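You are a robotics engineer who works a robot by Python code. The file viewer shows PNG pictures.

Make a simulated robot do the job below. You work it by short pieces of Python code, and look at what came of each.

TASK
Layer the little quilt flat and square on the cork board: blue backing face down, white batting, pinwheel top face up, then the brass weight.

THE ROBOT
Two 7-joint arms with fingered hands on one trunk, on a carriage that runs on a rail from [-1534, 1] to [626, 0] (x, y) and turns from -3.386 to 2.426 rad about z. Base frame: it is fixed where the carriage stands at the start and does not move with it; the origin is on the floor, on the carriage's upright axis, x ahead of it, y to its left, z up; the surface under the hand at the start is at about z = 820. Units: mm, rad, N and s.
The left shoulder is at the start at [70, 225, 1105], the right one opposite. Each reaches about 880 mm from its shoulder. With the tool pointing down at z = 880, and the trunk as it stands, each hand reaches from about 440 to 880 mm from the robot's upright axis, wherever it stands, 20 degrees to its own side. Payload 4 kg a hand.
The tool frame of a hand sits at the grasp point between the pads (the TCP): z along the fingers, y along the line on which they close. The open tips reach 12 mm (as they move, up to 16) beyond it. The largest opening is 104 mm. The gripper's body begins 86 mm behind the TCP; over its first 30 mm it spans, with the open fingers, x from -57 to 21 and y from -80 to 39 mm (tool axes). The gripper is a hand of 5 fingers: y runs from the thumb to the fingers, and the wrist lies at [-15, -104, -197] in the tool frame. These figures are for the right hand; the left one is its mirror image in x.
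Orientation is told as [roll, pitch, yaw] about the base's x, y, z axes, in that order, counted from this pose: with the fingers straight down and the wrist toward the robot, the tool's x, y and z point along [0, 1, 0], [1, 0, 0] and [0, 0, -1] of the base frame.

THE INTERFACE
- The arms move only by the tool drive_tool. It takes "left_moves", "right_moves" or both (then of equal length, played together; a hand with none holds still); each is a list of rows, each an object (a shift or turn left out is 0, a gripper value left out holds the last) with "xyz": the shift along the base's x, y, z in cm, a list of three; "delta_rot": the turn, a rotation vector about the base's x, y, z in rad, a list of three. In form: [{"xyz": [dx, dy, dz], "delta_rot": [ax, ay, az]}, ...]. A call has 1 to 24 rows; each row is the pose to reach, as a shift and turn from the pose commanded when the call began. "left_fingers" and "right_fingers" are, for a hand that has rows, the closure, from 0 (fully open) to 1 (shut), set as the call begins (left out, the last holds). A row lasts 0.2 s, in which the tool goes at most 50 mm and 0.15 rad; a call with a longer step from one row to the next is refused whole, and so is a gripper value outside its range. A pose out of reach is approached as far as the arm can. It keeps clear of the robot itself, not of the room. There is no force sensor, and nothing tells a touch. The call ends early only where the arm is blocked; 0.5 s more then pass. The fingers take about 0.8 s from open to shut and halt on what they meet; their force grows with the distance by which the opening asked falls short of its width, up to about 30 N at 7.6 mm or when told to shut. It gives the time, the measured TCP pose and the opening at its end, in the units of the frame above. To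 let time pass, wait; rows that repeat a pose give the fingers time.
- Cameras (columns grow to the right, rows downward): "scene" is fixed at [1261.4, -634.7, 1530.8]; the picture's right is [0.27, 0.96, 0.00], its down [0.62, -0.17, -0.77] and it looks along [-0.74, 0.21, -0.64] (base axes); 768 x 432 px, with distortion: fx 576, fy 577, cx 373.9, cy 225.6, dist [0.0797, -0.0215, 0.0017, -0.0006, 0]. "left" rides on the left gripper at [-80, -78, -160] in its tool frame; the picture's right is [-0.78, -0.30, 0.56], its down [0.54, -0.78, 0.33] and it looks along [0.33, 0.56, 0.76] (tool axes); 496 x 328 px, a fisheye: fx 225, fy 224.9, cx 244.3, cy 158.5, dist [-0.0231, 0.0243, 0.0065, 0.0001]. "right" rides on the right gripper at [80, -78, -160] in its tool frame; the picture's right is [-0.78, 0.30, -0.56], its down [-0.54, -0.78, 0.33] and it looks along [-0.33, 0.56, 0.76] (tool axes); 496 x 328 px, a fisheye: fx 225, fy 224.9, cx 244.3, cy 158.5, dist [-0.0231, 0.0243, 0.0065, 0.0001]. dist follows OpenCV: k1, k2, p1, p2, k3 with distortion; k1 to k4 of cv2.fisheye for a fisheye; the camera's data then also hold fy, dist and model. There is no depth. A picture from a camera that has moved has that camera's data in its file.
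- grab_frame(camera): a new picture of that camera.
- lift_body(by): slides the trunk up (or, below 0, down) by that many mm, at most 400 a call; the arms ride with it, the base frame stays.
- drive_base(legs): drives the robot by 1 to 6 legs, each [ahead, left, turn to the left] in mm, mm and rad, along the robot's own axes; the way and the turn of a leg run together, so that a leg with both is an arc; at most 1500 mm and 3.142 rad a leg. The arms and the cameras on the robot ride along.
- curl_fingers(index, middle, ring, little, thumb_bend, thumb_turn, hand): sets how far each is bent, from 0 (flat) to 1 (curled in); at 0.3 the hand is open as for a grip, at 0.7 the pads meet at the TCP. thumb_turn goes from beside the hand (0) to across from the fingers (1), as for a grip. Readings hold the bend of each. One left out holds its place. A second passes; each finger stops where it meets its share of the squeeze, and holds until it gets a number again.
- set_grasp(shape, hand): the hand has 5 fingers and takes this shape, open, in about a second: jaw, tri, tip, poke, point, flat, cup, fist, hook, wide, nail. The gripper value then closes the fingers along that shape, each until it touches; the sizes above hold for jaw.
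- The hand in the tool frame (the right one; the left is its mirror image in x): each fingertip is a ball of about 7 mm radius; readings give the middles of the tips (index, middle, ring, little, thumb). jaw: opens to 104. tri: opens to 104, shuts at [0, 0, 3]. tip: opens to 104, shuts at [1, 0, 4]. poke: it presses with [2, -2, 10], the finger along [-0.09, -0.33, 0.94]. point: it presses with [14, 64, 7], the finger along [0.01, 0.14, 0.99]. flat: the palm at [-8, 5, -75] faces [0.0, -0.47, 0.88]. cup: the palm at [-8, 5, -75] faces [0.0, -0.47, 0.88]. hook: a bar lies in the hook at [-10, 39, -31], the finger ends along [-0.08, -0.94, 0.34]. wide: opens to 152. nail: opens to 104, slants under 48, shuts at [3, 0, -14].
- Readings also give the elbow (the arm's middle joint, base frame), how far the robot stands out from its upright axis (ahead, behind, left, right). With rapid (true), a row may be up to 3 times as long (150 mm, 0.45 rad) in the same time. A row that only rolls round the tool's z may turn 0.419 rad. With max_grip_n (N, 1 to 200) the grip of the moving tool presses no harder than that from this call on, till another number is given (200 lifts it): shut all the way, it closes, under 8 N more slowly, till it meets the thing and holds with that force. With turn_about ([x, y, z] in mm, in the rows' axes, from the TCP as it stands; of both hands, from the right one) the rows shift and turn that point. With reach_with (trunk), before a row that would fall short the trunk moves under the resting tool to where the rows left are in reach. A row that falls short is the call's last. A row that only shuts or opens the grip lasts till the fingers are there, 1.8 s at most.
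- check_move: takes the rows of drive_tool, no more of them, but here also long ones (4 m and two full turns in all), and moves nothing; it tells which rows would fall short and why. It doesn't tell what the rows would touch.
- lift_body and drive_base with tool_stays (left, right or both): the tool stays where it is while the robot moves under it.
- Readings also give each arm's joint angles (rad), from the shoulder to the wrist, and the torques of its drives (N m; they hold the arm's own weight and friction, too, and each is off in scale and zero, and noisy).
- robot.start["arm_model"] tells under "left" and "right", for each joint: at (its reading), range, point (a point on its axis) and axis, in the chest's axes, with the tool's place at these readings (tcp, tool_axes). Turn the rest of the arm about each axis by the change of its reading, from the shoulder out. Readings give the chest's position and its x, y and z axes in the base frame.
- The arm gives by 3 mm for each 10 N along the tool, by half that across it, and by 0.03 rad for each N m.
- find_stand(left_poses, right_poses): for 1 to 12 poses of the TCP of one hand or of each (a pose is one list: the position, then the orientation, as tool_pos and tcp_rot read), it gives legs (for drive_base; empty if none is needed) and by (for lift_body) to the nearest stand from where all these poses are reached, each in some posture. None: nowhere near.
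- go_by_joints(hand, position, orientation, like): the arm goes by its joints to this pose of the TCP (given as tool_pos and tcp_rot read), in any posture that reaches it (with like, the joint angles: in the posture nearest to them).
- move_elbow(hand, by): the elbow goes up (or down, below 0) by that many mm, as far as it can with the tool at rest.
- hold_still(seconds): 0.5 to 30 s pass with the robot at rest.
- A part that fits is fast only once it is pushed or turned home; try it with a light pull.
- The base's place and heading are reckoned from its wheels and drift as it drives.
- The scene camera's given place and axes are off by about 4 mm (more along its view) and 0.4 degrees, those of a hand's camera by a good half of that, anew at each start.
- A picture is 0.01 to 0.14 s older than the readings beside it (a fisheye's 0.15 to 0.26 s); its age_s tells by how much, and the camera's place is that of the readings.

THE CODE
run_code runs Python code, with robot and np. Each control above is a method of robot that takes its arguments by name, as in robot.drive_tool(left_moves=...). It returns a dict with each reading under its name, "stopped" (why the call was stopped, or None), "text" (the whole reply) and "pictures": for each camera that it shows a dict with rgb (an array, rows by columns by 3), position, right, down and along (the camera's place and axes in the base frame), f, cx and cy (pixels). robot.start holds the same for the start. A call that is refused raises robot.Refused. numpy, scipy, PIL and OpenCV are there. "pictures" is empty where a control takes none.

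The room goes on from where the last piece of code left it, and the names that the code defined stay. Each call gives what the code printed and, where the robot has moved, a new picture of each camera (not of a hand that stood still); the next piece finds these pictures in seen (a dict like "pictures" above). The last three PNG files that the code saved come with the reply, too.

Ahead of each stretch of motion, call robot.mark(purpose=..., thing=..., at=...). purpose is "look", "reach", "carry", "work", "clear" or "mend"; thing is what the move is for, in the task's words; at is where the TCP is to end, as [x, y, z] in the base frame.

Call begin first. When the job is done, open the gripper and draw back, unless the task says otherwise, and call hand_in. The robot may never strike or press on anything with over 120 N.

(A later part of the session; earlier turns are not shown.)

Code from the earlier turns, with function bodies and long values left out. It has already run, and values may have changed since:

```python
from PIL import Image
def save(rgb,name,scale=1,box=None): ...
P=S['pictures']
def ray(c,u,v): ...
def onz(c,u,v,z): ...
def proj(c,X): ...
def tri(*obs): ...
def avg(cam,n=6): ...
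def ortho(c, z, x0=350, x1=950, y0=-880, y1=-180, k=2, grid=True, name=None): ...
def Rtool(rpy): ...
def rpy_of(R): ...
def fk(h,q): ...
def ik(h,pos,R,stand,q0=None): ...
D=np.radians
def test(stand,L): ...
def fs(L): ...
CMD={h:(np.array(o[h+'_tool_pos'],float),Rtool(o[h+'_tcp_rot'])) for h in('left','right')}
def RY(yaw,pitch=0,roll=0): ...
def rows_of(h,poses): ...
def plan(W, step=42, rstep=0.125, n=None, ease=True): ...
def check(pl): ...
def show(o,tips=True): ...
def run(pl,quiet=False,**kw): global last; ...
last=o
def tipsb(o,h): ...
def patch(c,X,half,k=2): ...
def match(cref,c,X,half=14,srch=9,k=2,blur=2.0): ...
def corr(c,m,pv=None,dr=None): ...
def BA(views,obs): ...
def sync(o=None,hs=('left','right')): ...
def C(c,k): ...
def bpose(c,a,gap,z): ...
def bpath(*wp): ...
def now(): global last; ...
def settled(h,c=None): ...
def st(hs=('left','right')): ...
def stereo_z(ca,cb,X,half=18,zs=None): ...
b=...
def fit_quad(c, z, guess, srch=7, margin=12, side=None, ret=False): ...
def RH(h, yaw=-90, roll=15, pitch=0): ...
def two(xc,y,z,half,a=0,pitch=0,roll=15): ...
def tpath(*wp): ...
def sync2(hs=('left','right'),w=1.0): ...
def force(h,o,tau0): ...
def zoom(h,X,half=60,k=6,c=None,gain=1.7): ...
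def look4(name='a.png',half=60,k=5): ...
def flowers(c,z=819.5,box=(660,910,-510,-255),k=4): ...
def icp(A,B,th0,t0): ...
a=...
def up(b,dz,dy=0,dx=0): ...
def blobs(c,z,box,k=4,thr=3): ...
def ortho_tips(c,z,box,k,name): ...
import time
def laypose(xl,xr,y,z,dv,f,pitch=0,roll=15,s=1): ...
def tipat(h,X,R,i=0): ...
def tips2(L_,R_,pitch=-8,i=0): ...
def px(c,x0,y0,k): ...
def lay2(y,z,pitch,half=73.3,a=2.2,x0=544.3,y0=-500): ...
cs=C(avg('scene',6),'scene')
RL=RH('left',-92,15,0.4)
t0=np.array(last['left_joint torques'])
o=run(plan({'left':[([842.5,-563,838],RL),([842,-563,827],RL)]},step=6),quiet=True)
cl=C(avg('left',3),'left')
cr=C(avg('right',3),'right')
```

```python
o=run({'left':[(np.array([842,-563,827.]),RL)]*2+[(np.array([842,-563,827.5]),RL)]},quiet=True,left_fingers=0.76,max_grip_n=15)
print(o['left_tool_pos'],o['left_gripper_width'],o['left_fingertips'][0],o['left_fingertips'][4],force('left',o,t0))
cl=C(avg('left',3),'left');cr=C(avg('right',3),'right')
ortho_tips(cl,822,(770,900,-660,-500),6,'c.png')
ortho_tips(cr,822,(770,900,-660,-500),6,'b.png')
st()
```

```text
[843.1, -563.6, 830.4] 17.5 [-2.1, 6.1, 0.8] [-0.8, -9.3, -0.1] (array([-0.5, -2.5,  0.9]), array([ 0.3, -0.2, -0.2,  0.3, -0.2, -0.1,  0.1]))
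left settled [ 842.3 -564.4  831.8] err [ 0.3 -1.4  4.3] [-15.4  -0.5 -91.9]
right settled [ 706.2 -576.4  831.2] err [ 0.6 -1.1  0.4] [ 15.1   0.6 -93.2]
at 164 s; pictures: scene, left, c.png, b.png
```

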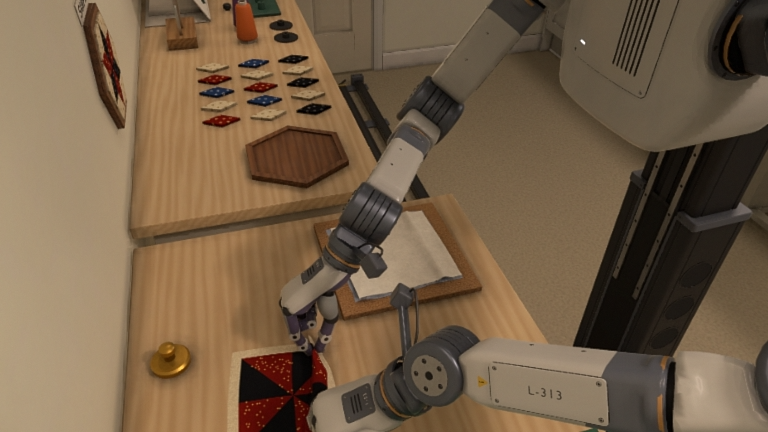

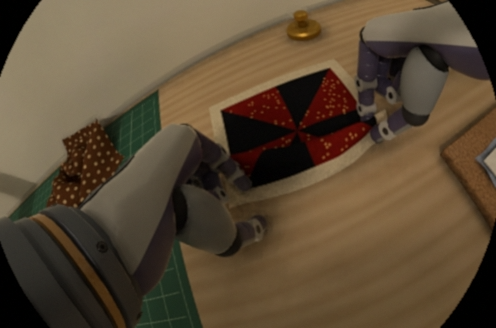

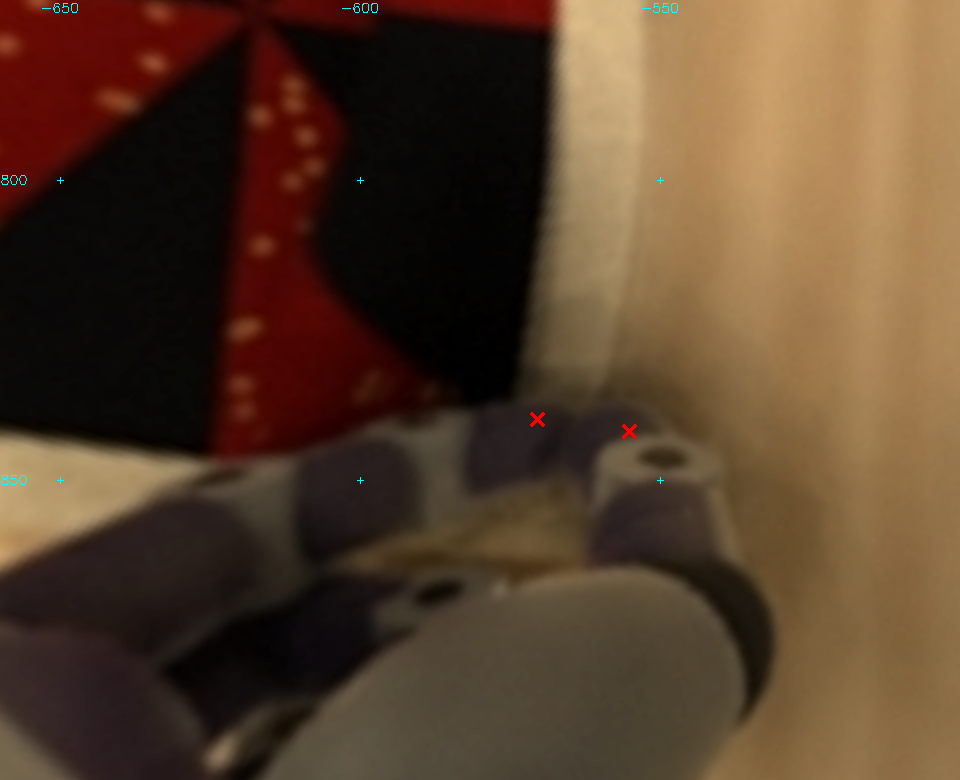

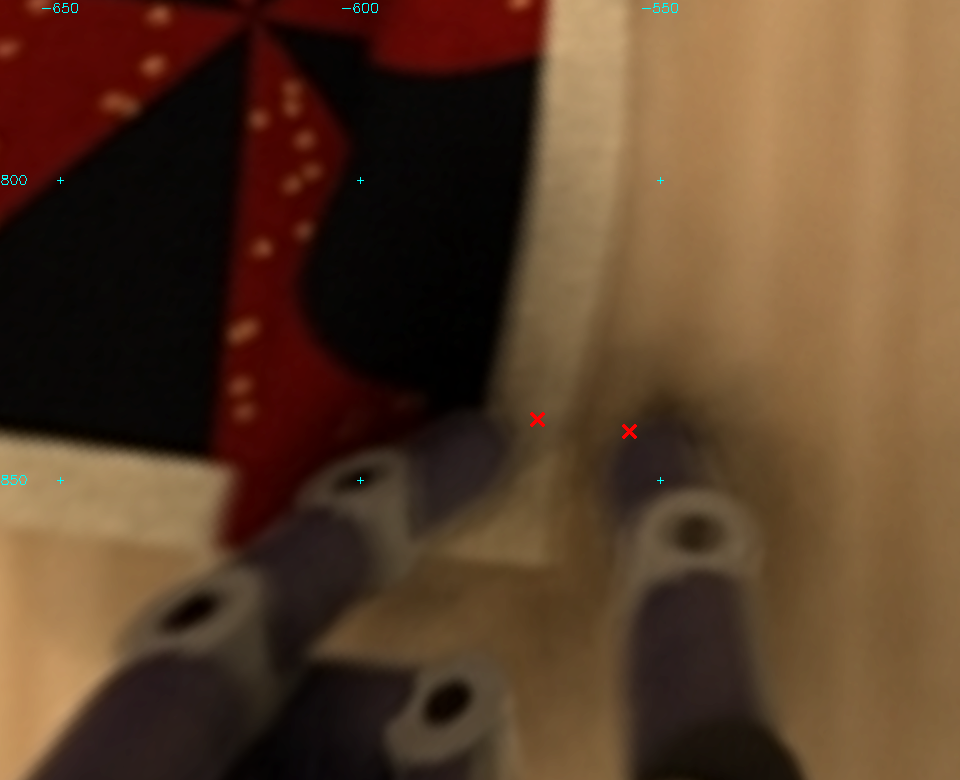

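```python
o=robot.grab_frame(camera='left');print(o['left_gripper_width'],o['left_fingertips'],o['left_bend'],o['left_tool_pos'],force('left',o,t0));last=o
cl=C(avg('left',6),'left');cr=C(avg('right',6),'right')
P=CMD['left'][0]
a=zoom('left',P,60,8,cl);b=zoom('right',P,60,8,cr)
Image.fromarray((np.concatenate([a,b],1)*1.6).clip(0,255).astype(np.uint8)).save('a.png')
save((cr['rgb']*1.5).clip(0,255),'b.png',2.5)
```

```text
Traceback (most recent call last):
  File "code74", line 2, in <module>
    o=robot.grab_frame(camera='left');print(o['left_gripper_width'],o['left_fingertips'],o['left_bend'],o['left_tool_pos'],force('left',o,t0));last=o
                                            ~^^^^^^^^^^^^^^^^^^^^^^
KeyError: 'left_gripper_width'
at 164 s; pictures: none, as the robot has not moved
```

```python
print(o.keys())
cl=C(avg('left',6),'left');cr=C(avg('right',6),'right')
P=CMD['left'][0]
a=zoom('left',P,60,8,cl);b=zoom('right',P,60,8,cr)
Image.fromarray((np.concatenate([a,b],1)*1.6).clip(0,255).astype(np.uint8)).save('a.png')
save((cr['rgb']*1.5).clip(0,255),'b.png',2.5)
```

```text
dict_keys(['stopped', 'text', 'taken', 'pictures'])
at 164 s; pictures: a.png, b.png
```

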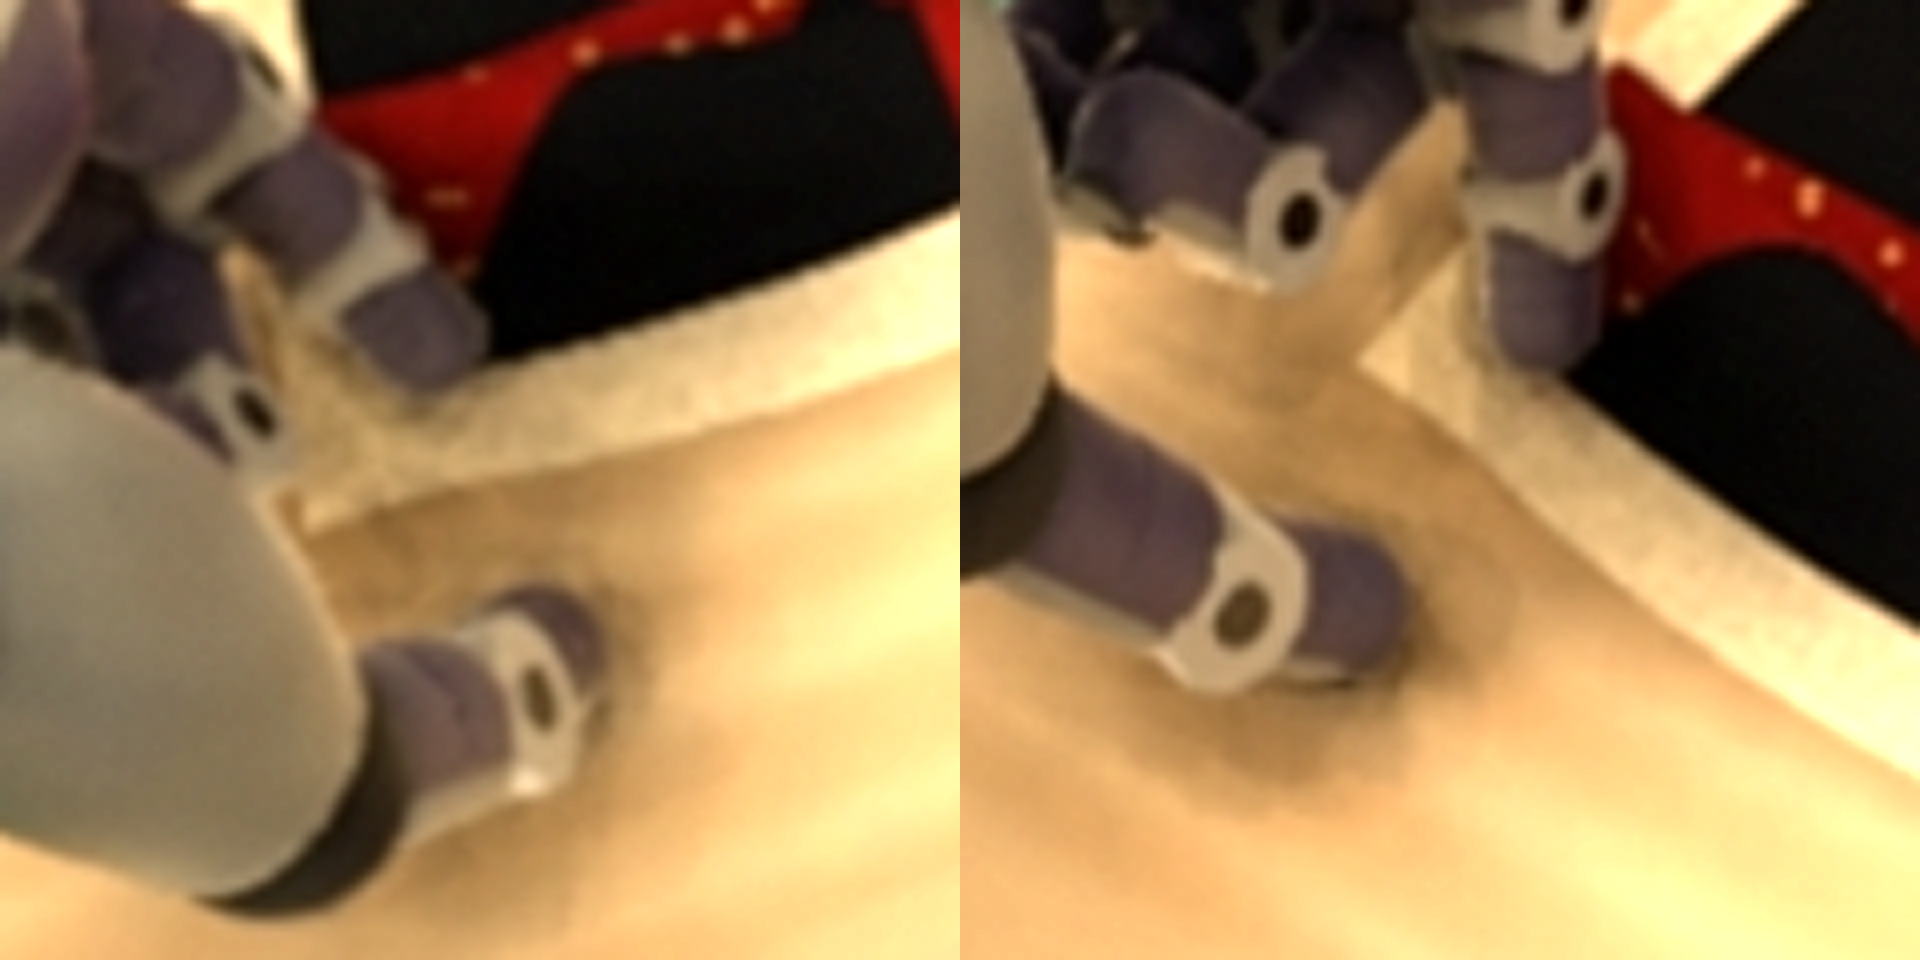

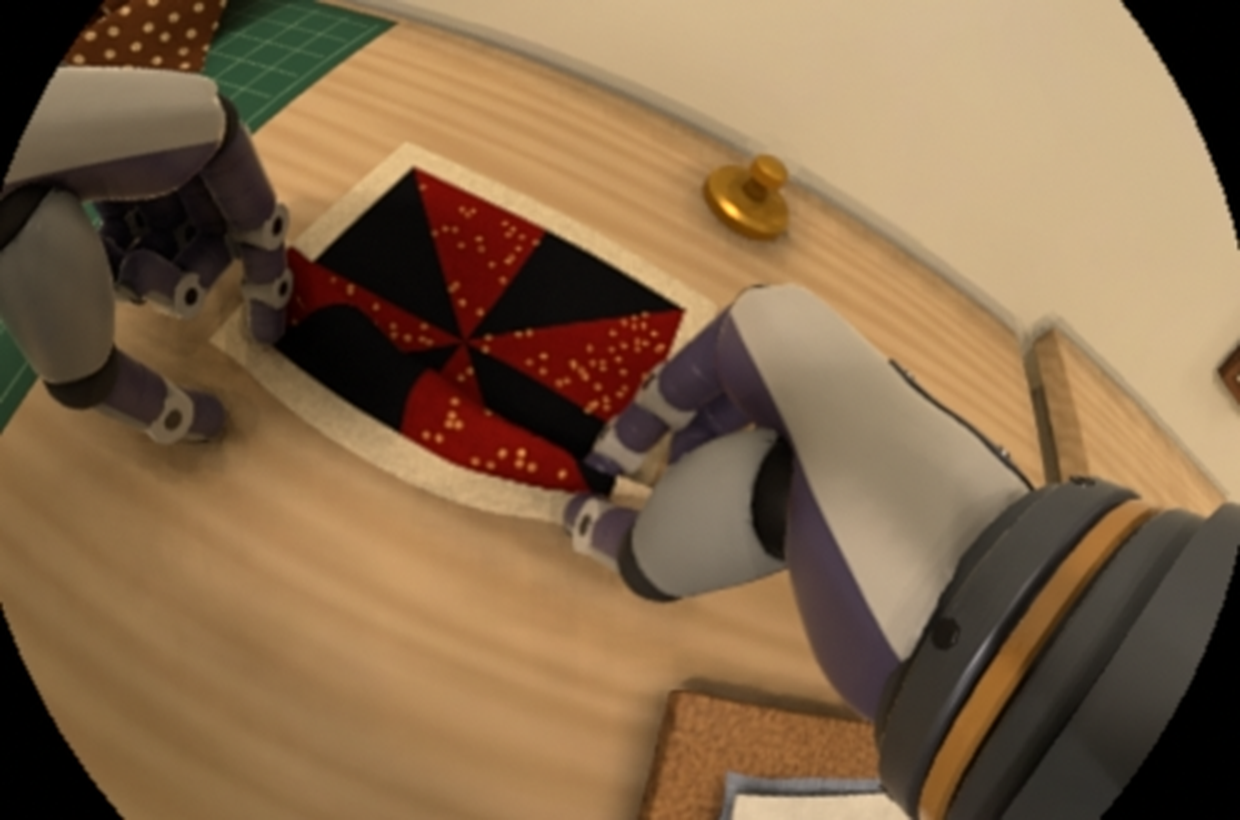

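```python
def zp(c,P,half=60,k=8):
    u,v=proj(c,np.array([P]))[0];return px(c,int(u)-half,int(v)-half,k)
fl=zp(cl,P);fr=zp(cr,P)
for n,a,b in [('dot1',(447,197),(685,238)),('dot2',(465,268),(670,302)),('dot3',(583,50),(848,198)),('dot4',(678,42),(930,252)),('dot5',(478,72),(795,166)),('corner',(305,532),(400,360)),('thumb',(545,640),(380,600)),('index',(430,340),(585,320))]:
    print(n,tri(fl(*a),fr(*b)))
```

```text
dot1 (array([ 832.5, -594.6,  837.4]), [1.4, 1.4])
dot2 (array([ 835.5, -592.7,  825. ]), [1.5, 1.5])
dot3 (array([ 811.4, -596.7,  851.4]), [3.3, 3.3])
dot4 (array([ 801.8, -596.7,  846.2]), [4.2, 4.2])
dot5 (array([ 823.1, -604.6,  843.3]), [2.0, 2.0])
corner (array([ 866.2, -573.2,  819.3]), [1.6, 1.6])
thumb (array([ 840.8, -542.4,  836. ]), [1.0, 1.0])
index (array([ 842. , -584.2,  828.4]), [1.6, 1.6])
at 164 s; pictures: none, as the robot has not moved
```

```python
robot.mark(purpose='mend',thing='pinwheel top',at=[840,-598,864])
RL=RH('left',-94,15,0)
o=run(plan({'left':[([842,-562,842],RL),([841.5,-568,862],RL),([840,-597,864],RL)]},step=18),quiet=True,left_fingers=0.62)
print(o['left_tool_pos'],o['left_gripper_width'],o['left_fingertips'][0],o['left_fingertips'][4])
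cl=C(avg('left',6),'left');cr=C(avg('right',6),'right')
P=np.array([842,-597,835.])
a=zoom('left',P,60,8,cl);b=zoom('right',P,60,8,cr)
Image.fromarray((np.concatenate([a,b],1)).clip(0,255).astype(np.uint8)).save('a.png')
save((cr['rgb']*1.5).clip(0,255),'b.png',2.5)
st()
```

```text
[840.7, -599.3, 865.8] 39.2 [-1.2, 27.1, 4.0] [0.1, -27.1, 3.1]
left settled [ 839.4 -599.4  865.4] err [-0.6 -2.4  1.4] [-15.2   0.2 -93.7]
right settled [ 706.4 -576.7  831.2] err [ 0.8 -1.4  0.4] [ 15.    0.6 -93.2]
at 166 s; pictures: scene, left, a.png, b.png
```

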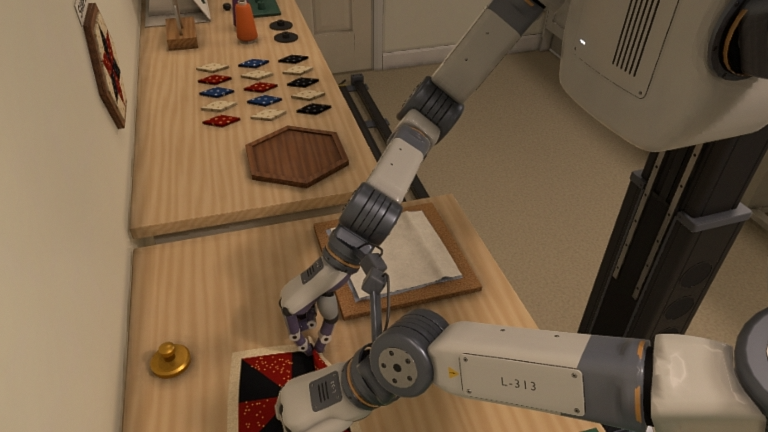

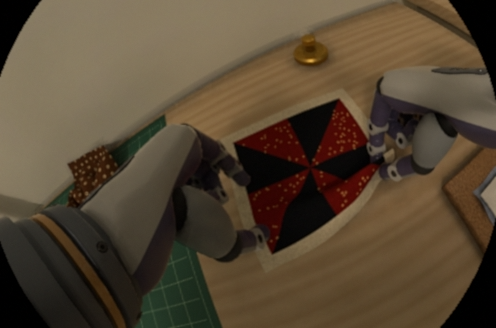

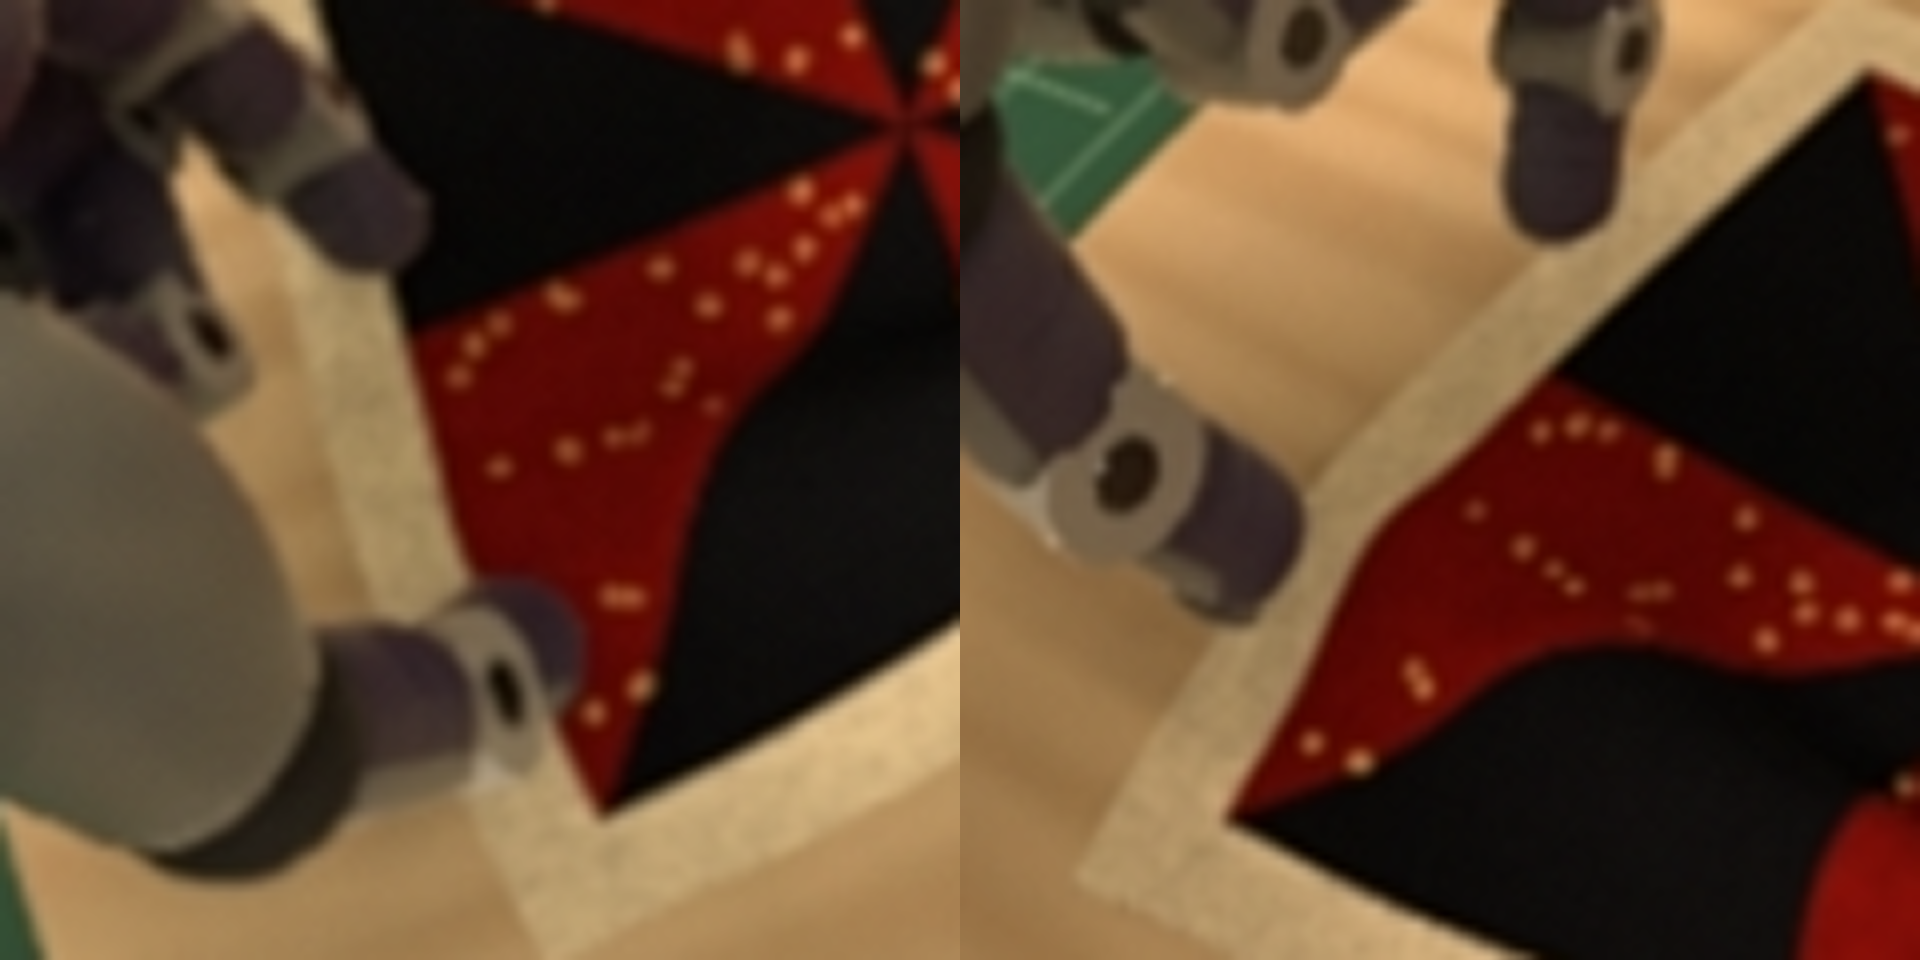

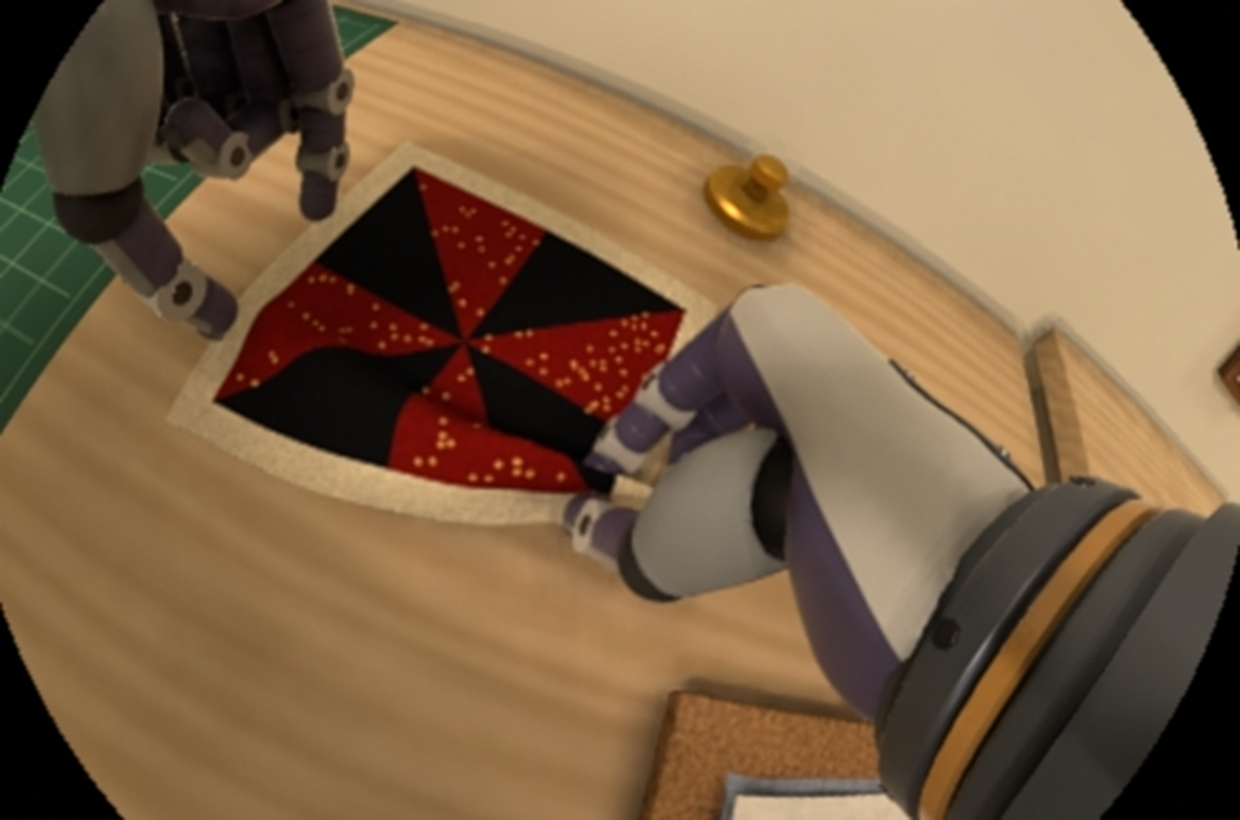

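```python
fl=zp(cl,P);fr=zp(cr,P)
for n,a,b in [('dotA',(498,466),(515,510)),('dotB',(568,450),(563,547)),('dot1',(622,597),(458,680)),('dot2',(641,686),(399,762)),('dot3',(594,712),(352,743)),('redcorner',(604,818),(267,820)),('mid',(410,333),(592,371)),('dotC',(562,296),(706,461)),('dotD',(660,267),(786,517))]:
    print(n,tri(fl(*a),fr(*b)))
ortho_tips(cr,821,(770,900,-740,-500),5,'b.png')
ortho_tips(cl,821,(770,900,-740,-500),5,'c.png')
```

```text
dotA (array([ 841.3, -601.2,  826.1]), [0.9, 0.9])
dotB (array([ 832.1, -598.3,  827.7]), [0.8, 0.8])
dot1 (array([ 833.7, -577.4,  828.1]), [1.0, 1.0])
dot2 (array([ 836.7, -567.2,  823.7]), [1.0, 1.0])
dot3 (array([ 843.3, -566.7,  823.7]), [1.1, 1.1])
redcorner (array([ 847.5, -553.9,  823.9]), [1.1, 1.1])
mid (array([ 845. , -624.6,  824.9]), [0.8, 0.8])
dotC (array([ 824.6, -619.9,  823.2]), [0.7, 0.7])
dotD (array([ 811.2, -617.1,  822.9]), [0.7, 0.7])
at 166 s; pictures: b.png, c.png
```

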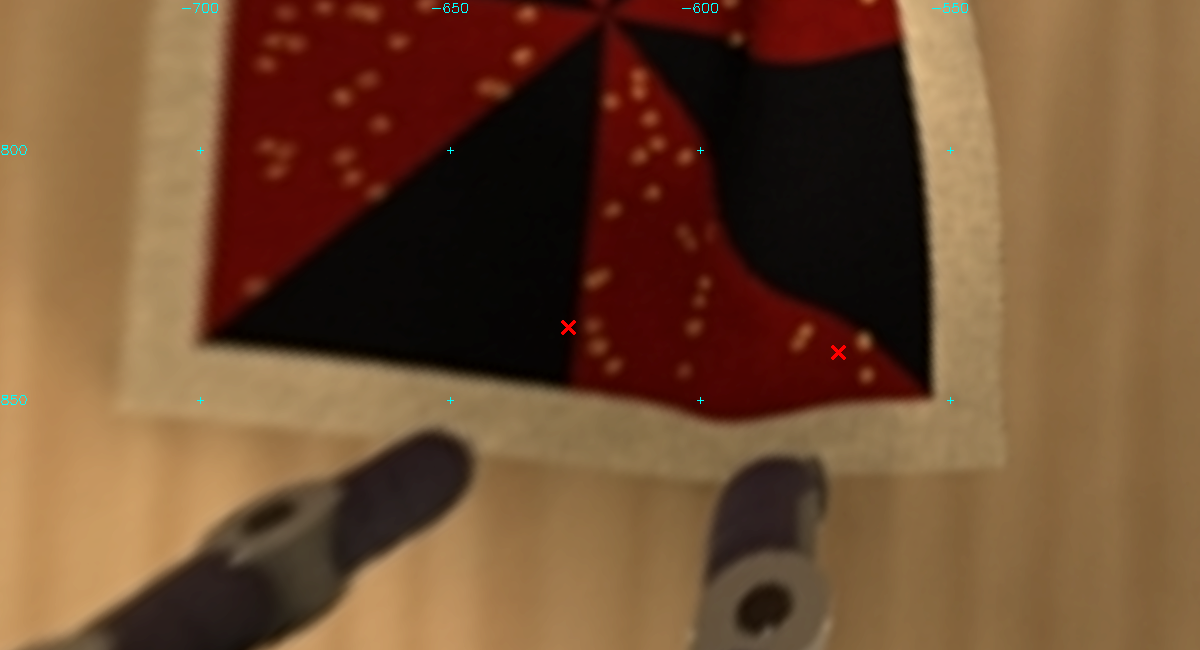

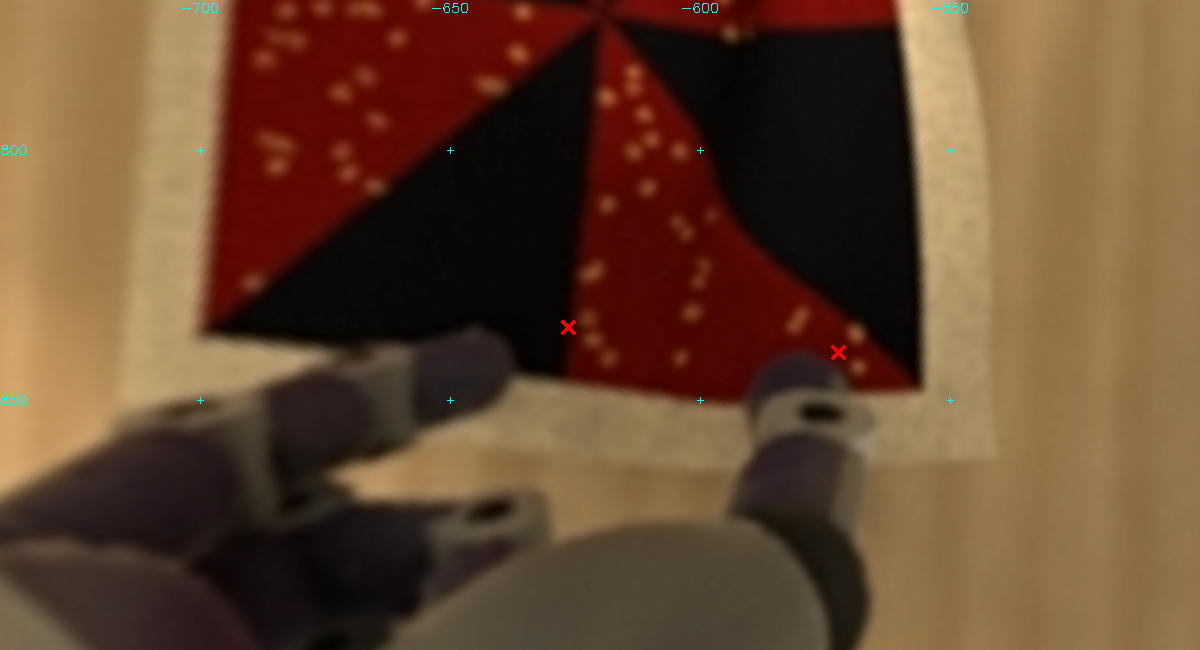

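```python
robot.mark(purpose='mend',thing='pinwheel top',at=[841,-583,828])
RL=RH('left',-94,15,0.4)
o=run(plan({'left':[([841.5,-574,852],RL),([841.5,-571.5,838],RL),([841.5,-571.5,827],RL)]},step=11),quiet=True,left_fingers=0.31)
print(o['left_tool_pos'],o['left_gripper_width'],o['left_fingertips'][0],o['left_fingertips'][4],force('left',o,t0))
cl=C(avg('left',3),'left');cr=C(avg('right',3),'right')
ortho_tips(cr,822,(770,900,-660,-500),6,'b.png')
st()
```

```text
[841.3, -572.0, 831.3] 70.5 [-0.2, 43.1, 3.9] [0.0, -45.0, 4.2] (array([2.2, 1.5, 9.2]), array([ 1.1, -0.6, -0.4,  0. ,  0. , -0.1, -0.1]))
left settled [ 842.1 -571.9  831.4] err [ 0.6 -0.4  4.4] [-15.3  -0.  -94.3]
right settled [ 706.4 -576.1  831.3] err [ 0.8 -0.8  0.5] [ 15.    0.5 -93.2]
at 168 s; pictures: scene, left, b.png
```

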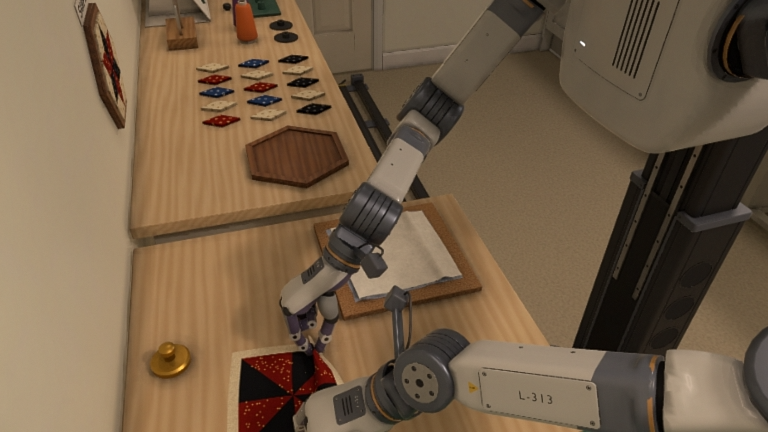

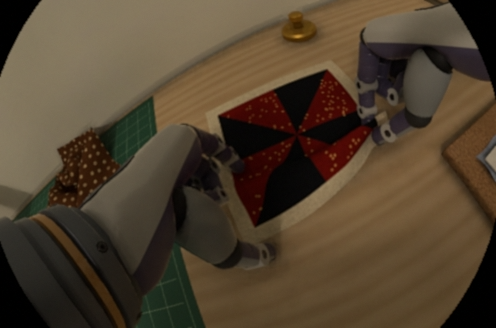

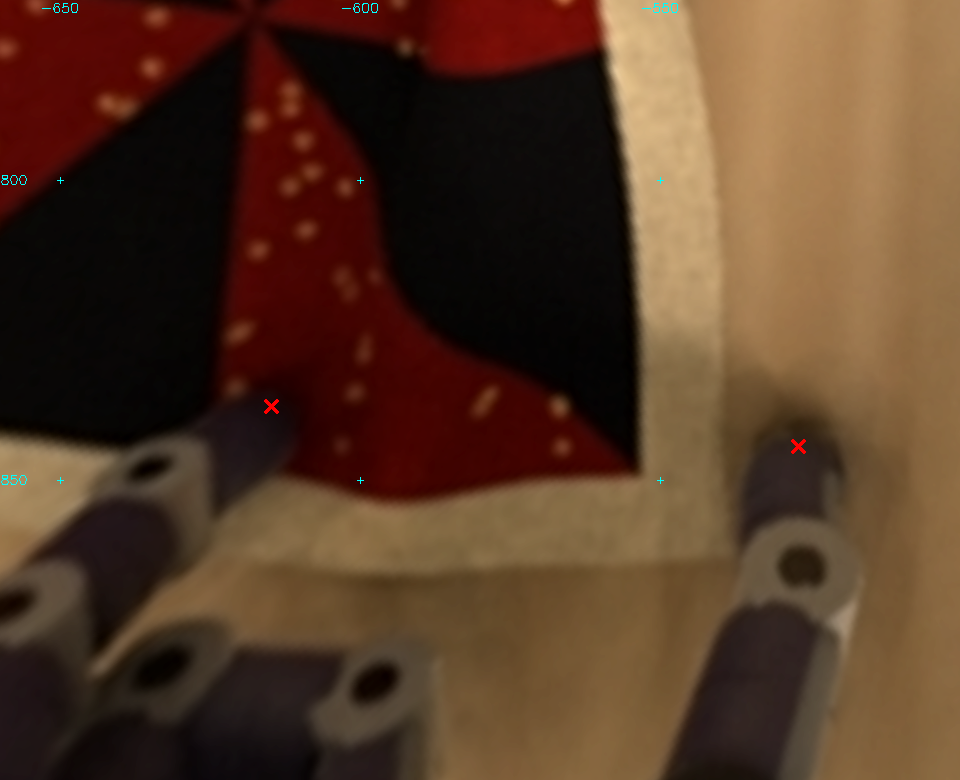

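```python
o=run({'left':[(np.array([841.2,-576,827.5]),RL),(np.array([840.8,-581,828.]),RL),(np.array([840.5,-585,828.]),RL),(np.array([840.5,-585,828.]),RL)]},quiet=True,left_fingers=0.76,max_grip_n=15)
print(o['left_tool_pos'],o['left_gripper_width'],o['left_fingertips'][0],o['left_fingertips'][4],force('left',o,t0))
time.sleep(.4)
cl=C(avg('left',4),'left');cr=C(avg('right',4),'right')
P=np.array([842,-587,835.])
a=zoom('left',P,60,8,cl);b=zoom('right',P,60,8,cr)
Image.fromarray((np.concatenate([a,b],1)).clip(0,255).astype(np.uint8)).save('a.png')
st()
```

```text
[840.1, -584.5, 831.2] 30.0 [-0.9, 11.4, 2.0] [-1.7, -23.1, 1.6] (array([1.4, 3.8, 5.3]), array([ 0.7, -0.7, -0.1,  0.1, -0. , -0.2, -0. ]))
left settled [ 840.5 -584.7  829. ] err [0.  0.3 1. ] [-15.3  -0.3 -94.1]
right settled [ 706.4 -576.5  831.3] err [ 0.8 -1.2  0.5] [ 15.    0.6 -93.2]
at 169 s; pictures: scene, left, a.png
```

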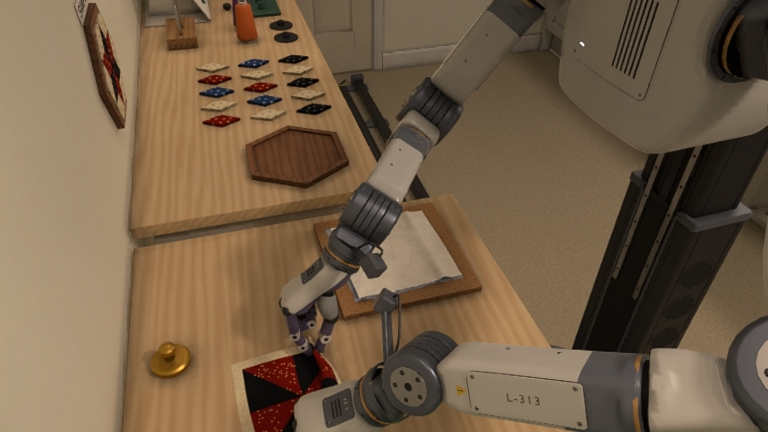

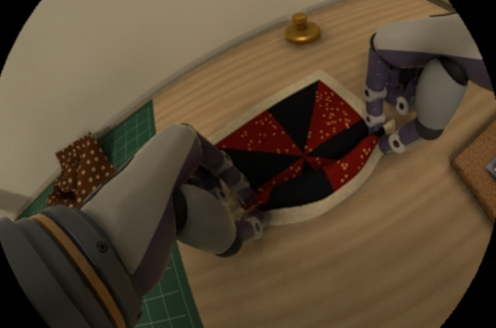

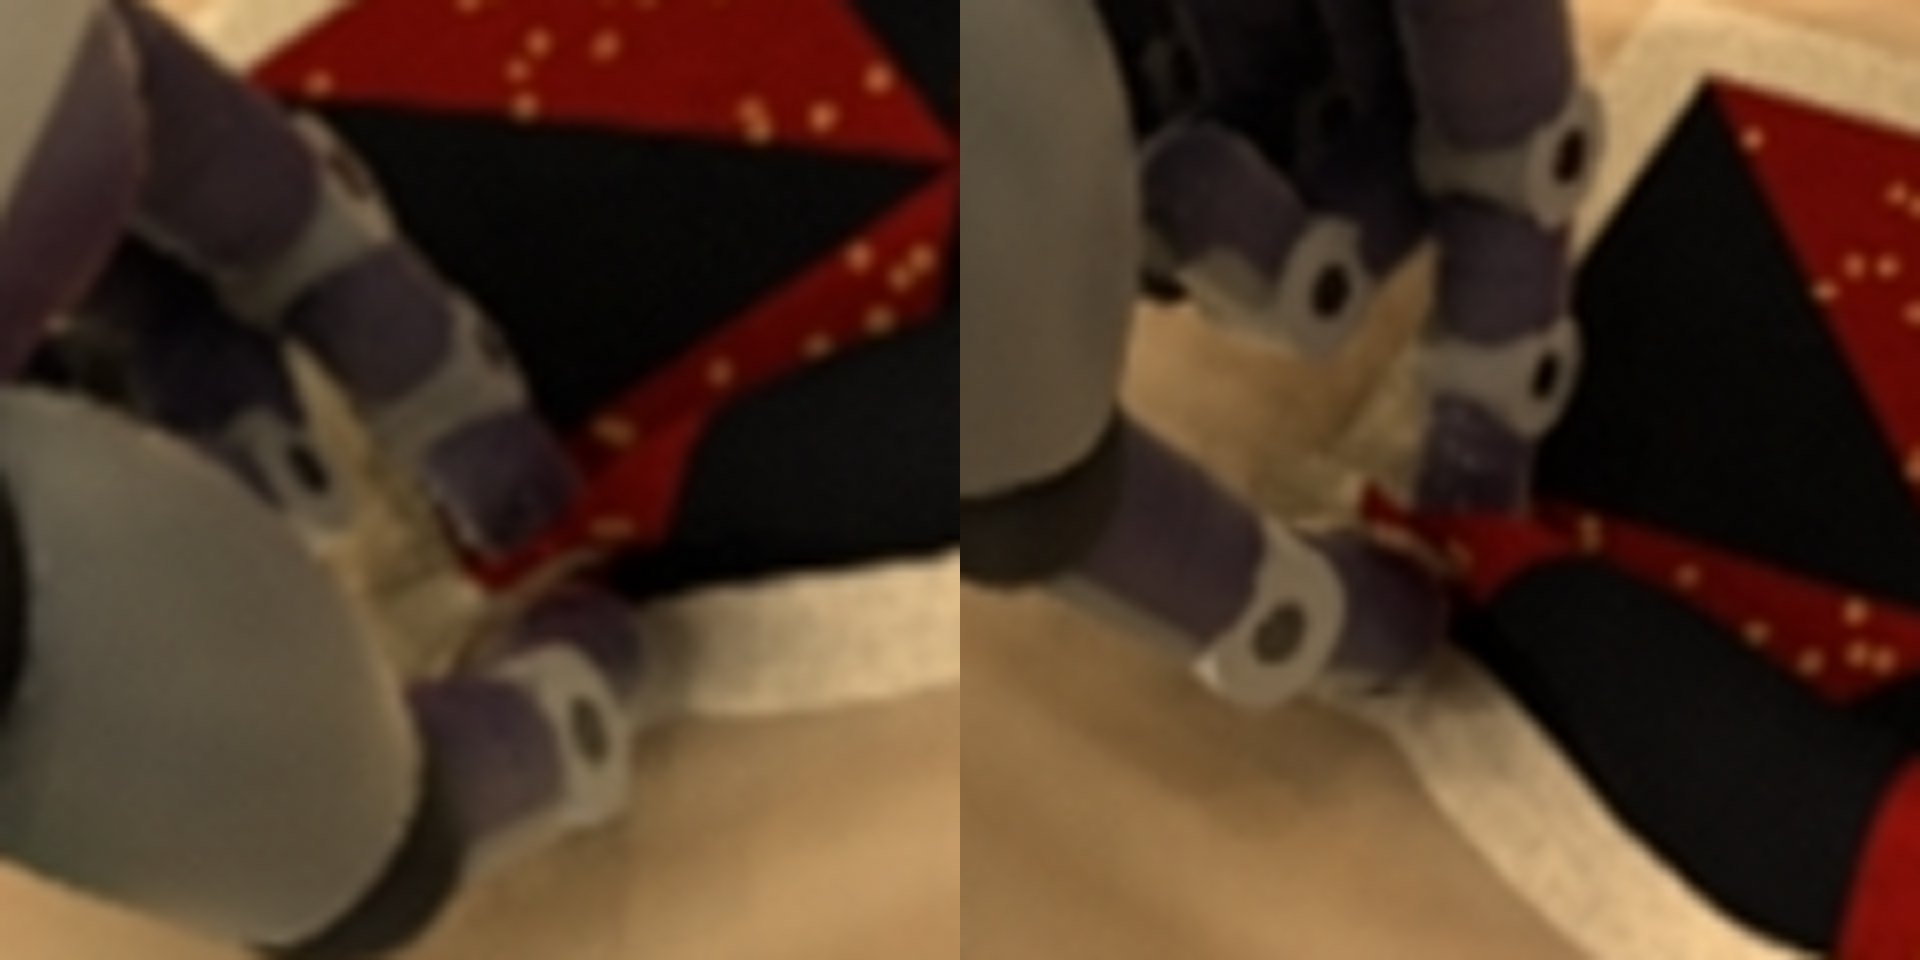

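```python
o=run({'left':[(np.array([840.5,-585,829.]),RL),(np.array([840.5,-585,831.5]),RL),(np.array([840.5,-585,832.]),RL),(np.array([840.5,-585,832.]),RL)]},quiet=True,left_fingers=1,max_grip_n=10)
print(o['left_tool_pos'],o['left_gripper_width'],o['left_fingertips'][0],o['left_fingertips'][4],force('left',o,t0))
if 3.5<o['left_gripper_width']<14:
    robot.mark(purpose='carry',thing='pinwheel top',at=[770,-590,875])
    b=dict(CMD)
    o=run(plan(tpath(up(b,15,-2),up(b,45,-12))  ,step=14),quiet=True)
    print(o['left_gripper_width'],o['right_gripper_width'],o['left_fingertips'][0],o['left_fingertips'][4],o['right_fingertips'][0],o['right_fingertips'][4])
cl,cr=look4('a.png')
st()
```

```text
[840.1, -584.6, 833.4] 6.4 [-2.5, 2.0, 2.9] [-0.5, -12.9, 1.9] (array([0.4, 0.6, 0.2]), array([ 1.3, -0.7, -0.4, -0. ,  0. , -0.2, -0. ]))
5.8 6.6 [-2.5, 2.0, 2.9] [-0.5, -12.9, 1.9] [1.2, 5.7, 2.4] [-0.2, -8.7, 2.2]
left settled [ 840.8 -598.5  878.9] err [ 0.3 -1.5  1.9] [-15.2  -0.4 -94.1]
right settled [ 705.9 -587.4  876.3] err [ 0.3 -0.2  0.5] [ 15.    0.6 -93.2]
at 173 s; pictures: scene, right, left, a.png
```

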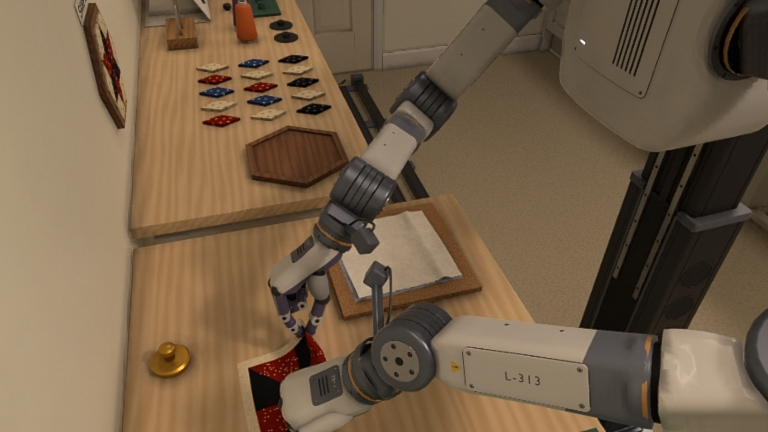

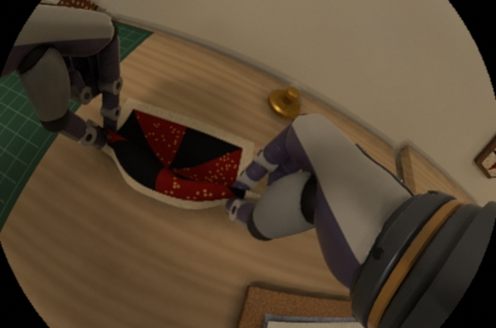

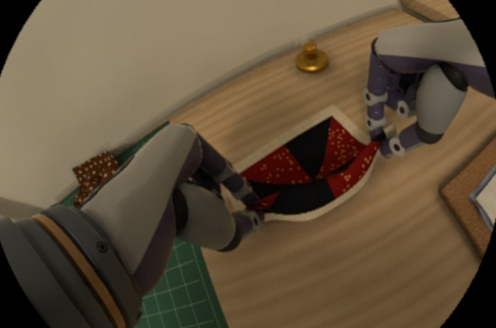

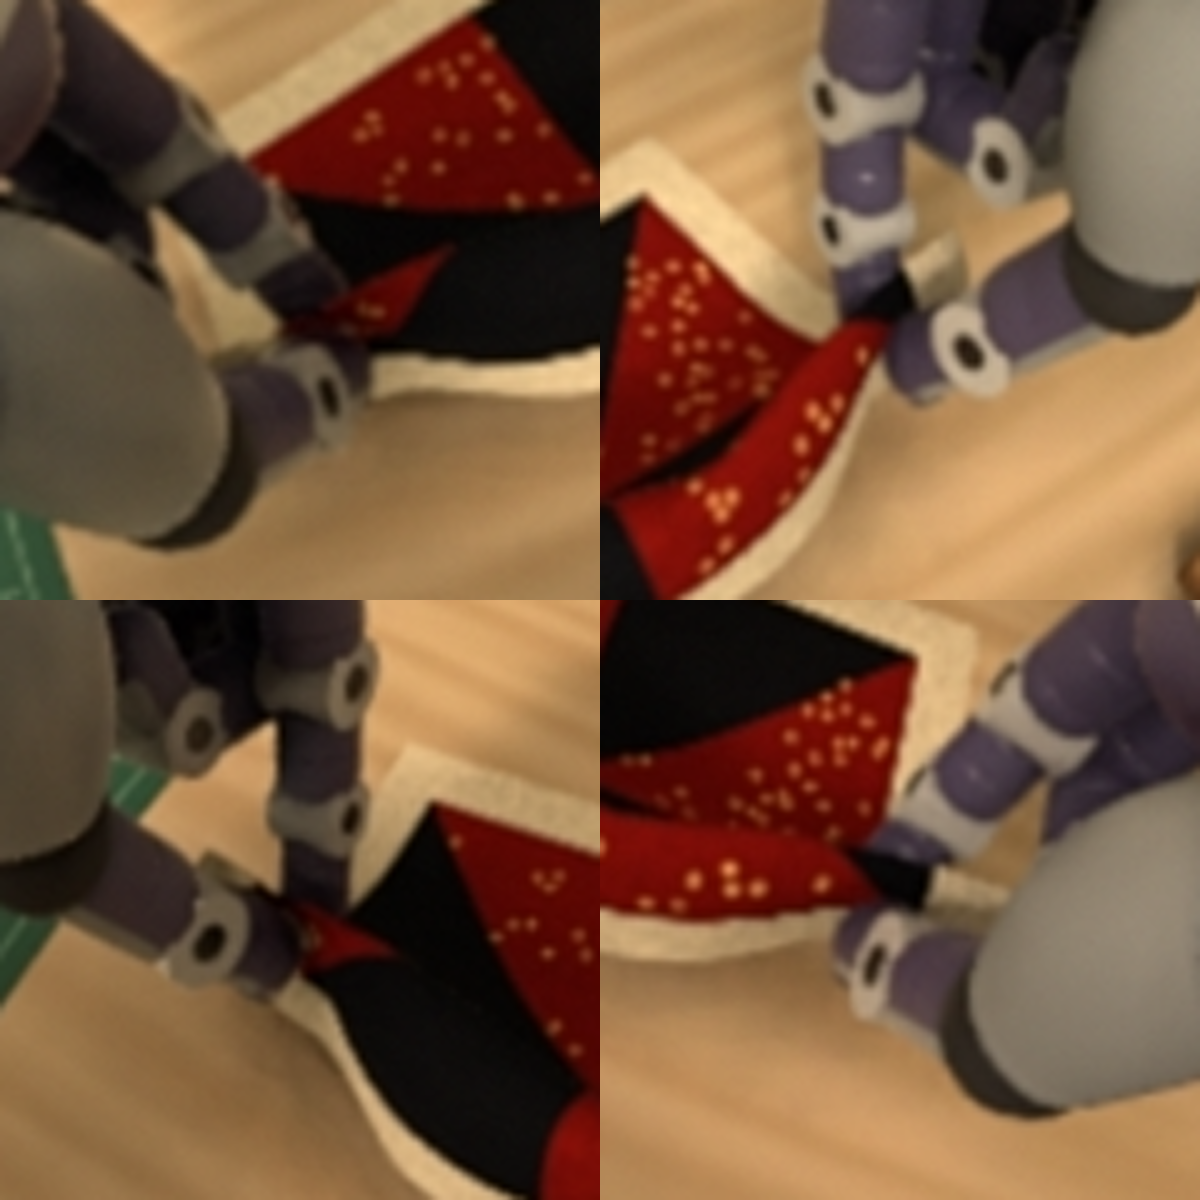

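```python
def lay3(xc,y,z,pitch=0,f=0,dv=16,half=69.5,a=2.2):
    e=np.array([np.cos(D(a)),np.sin(D(a)),0]);n=np.array([-e[1],e[0],0]);u=np.sin(f*np.pi/2)*n+np.cos(f*np.pi/2)*np.array([0,0,1.])
    c=np.array([xc,y,z],float);RL_,RR_=RH('left',-90+a,15,pitch),RH('right',-90+a,15,pitch)
    return {'left':(c+half*e-dv/2*u-RL_@np.array([-1.5,-5.4,0]),RL_),'right':(c-half*e+dv/2*u-RR_@np.array([.5,-1.5,0]),RR_)}
robot.mark(purpose='carry',thing='pinwheel top',at=[541,-497,975])
pl=plan(tpath(lay3(770,-603,925,dv=10,half=68.5,a=-2),lay3(745,-598,968,a=-1),lay3(650,-545,980,a=1),lay3(541,-497,975)),step=26,rstep=.05)
print(len(pl['left']));check(pl)
o=run(pl,quiet=True)
print(o['left_gripper_width'],o['right_gripper_width'])
time.sleep(1.0)
cs=C(avg('scene',4),'scene');cl=C(avg('left',4),'left');cr=C(avg('right',4),'right')
save((cl['rgb']*1.4).clip(0,255),'a.png',3);save((cr['rgb']*1.4).clip(0,255),'b.png',3);save((cs['rgb']*1.3).clip(0,255),'c.png',5,(260,120,520,340))
st()
```

```text
16
5.7 6.6
left settled [ 613.7 -501.1  967. ] err [ 1.6 -1.4  0.4] [-15.1  -0.  -87.6]
right settled [ 473.5 -502.9  983.4] err [ 2.3 -1.7  0.6] [ 15.4   0.2 -88.1]
at 181 s; pictures: scene, right, left, a.png, b.png, c.png
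```

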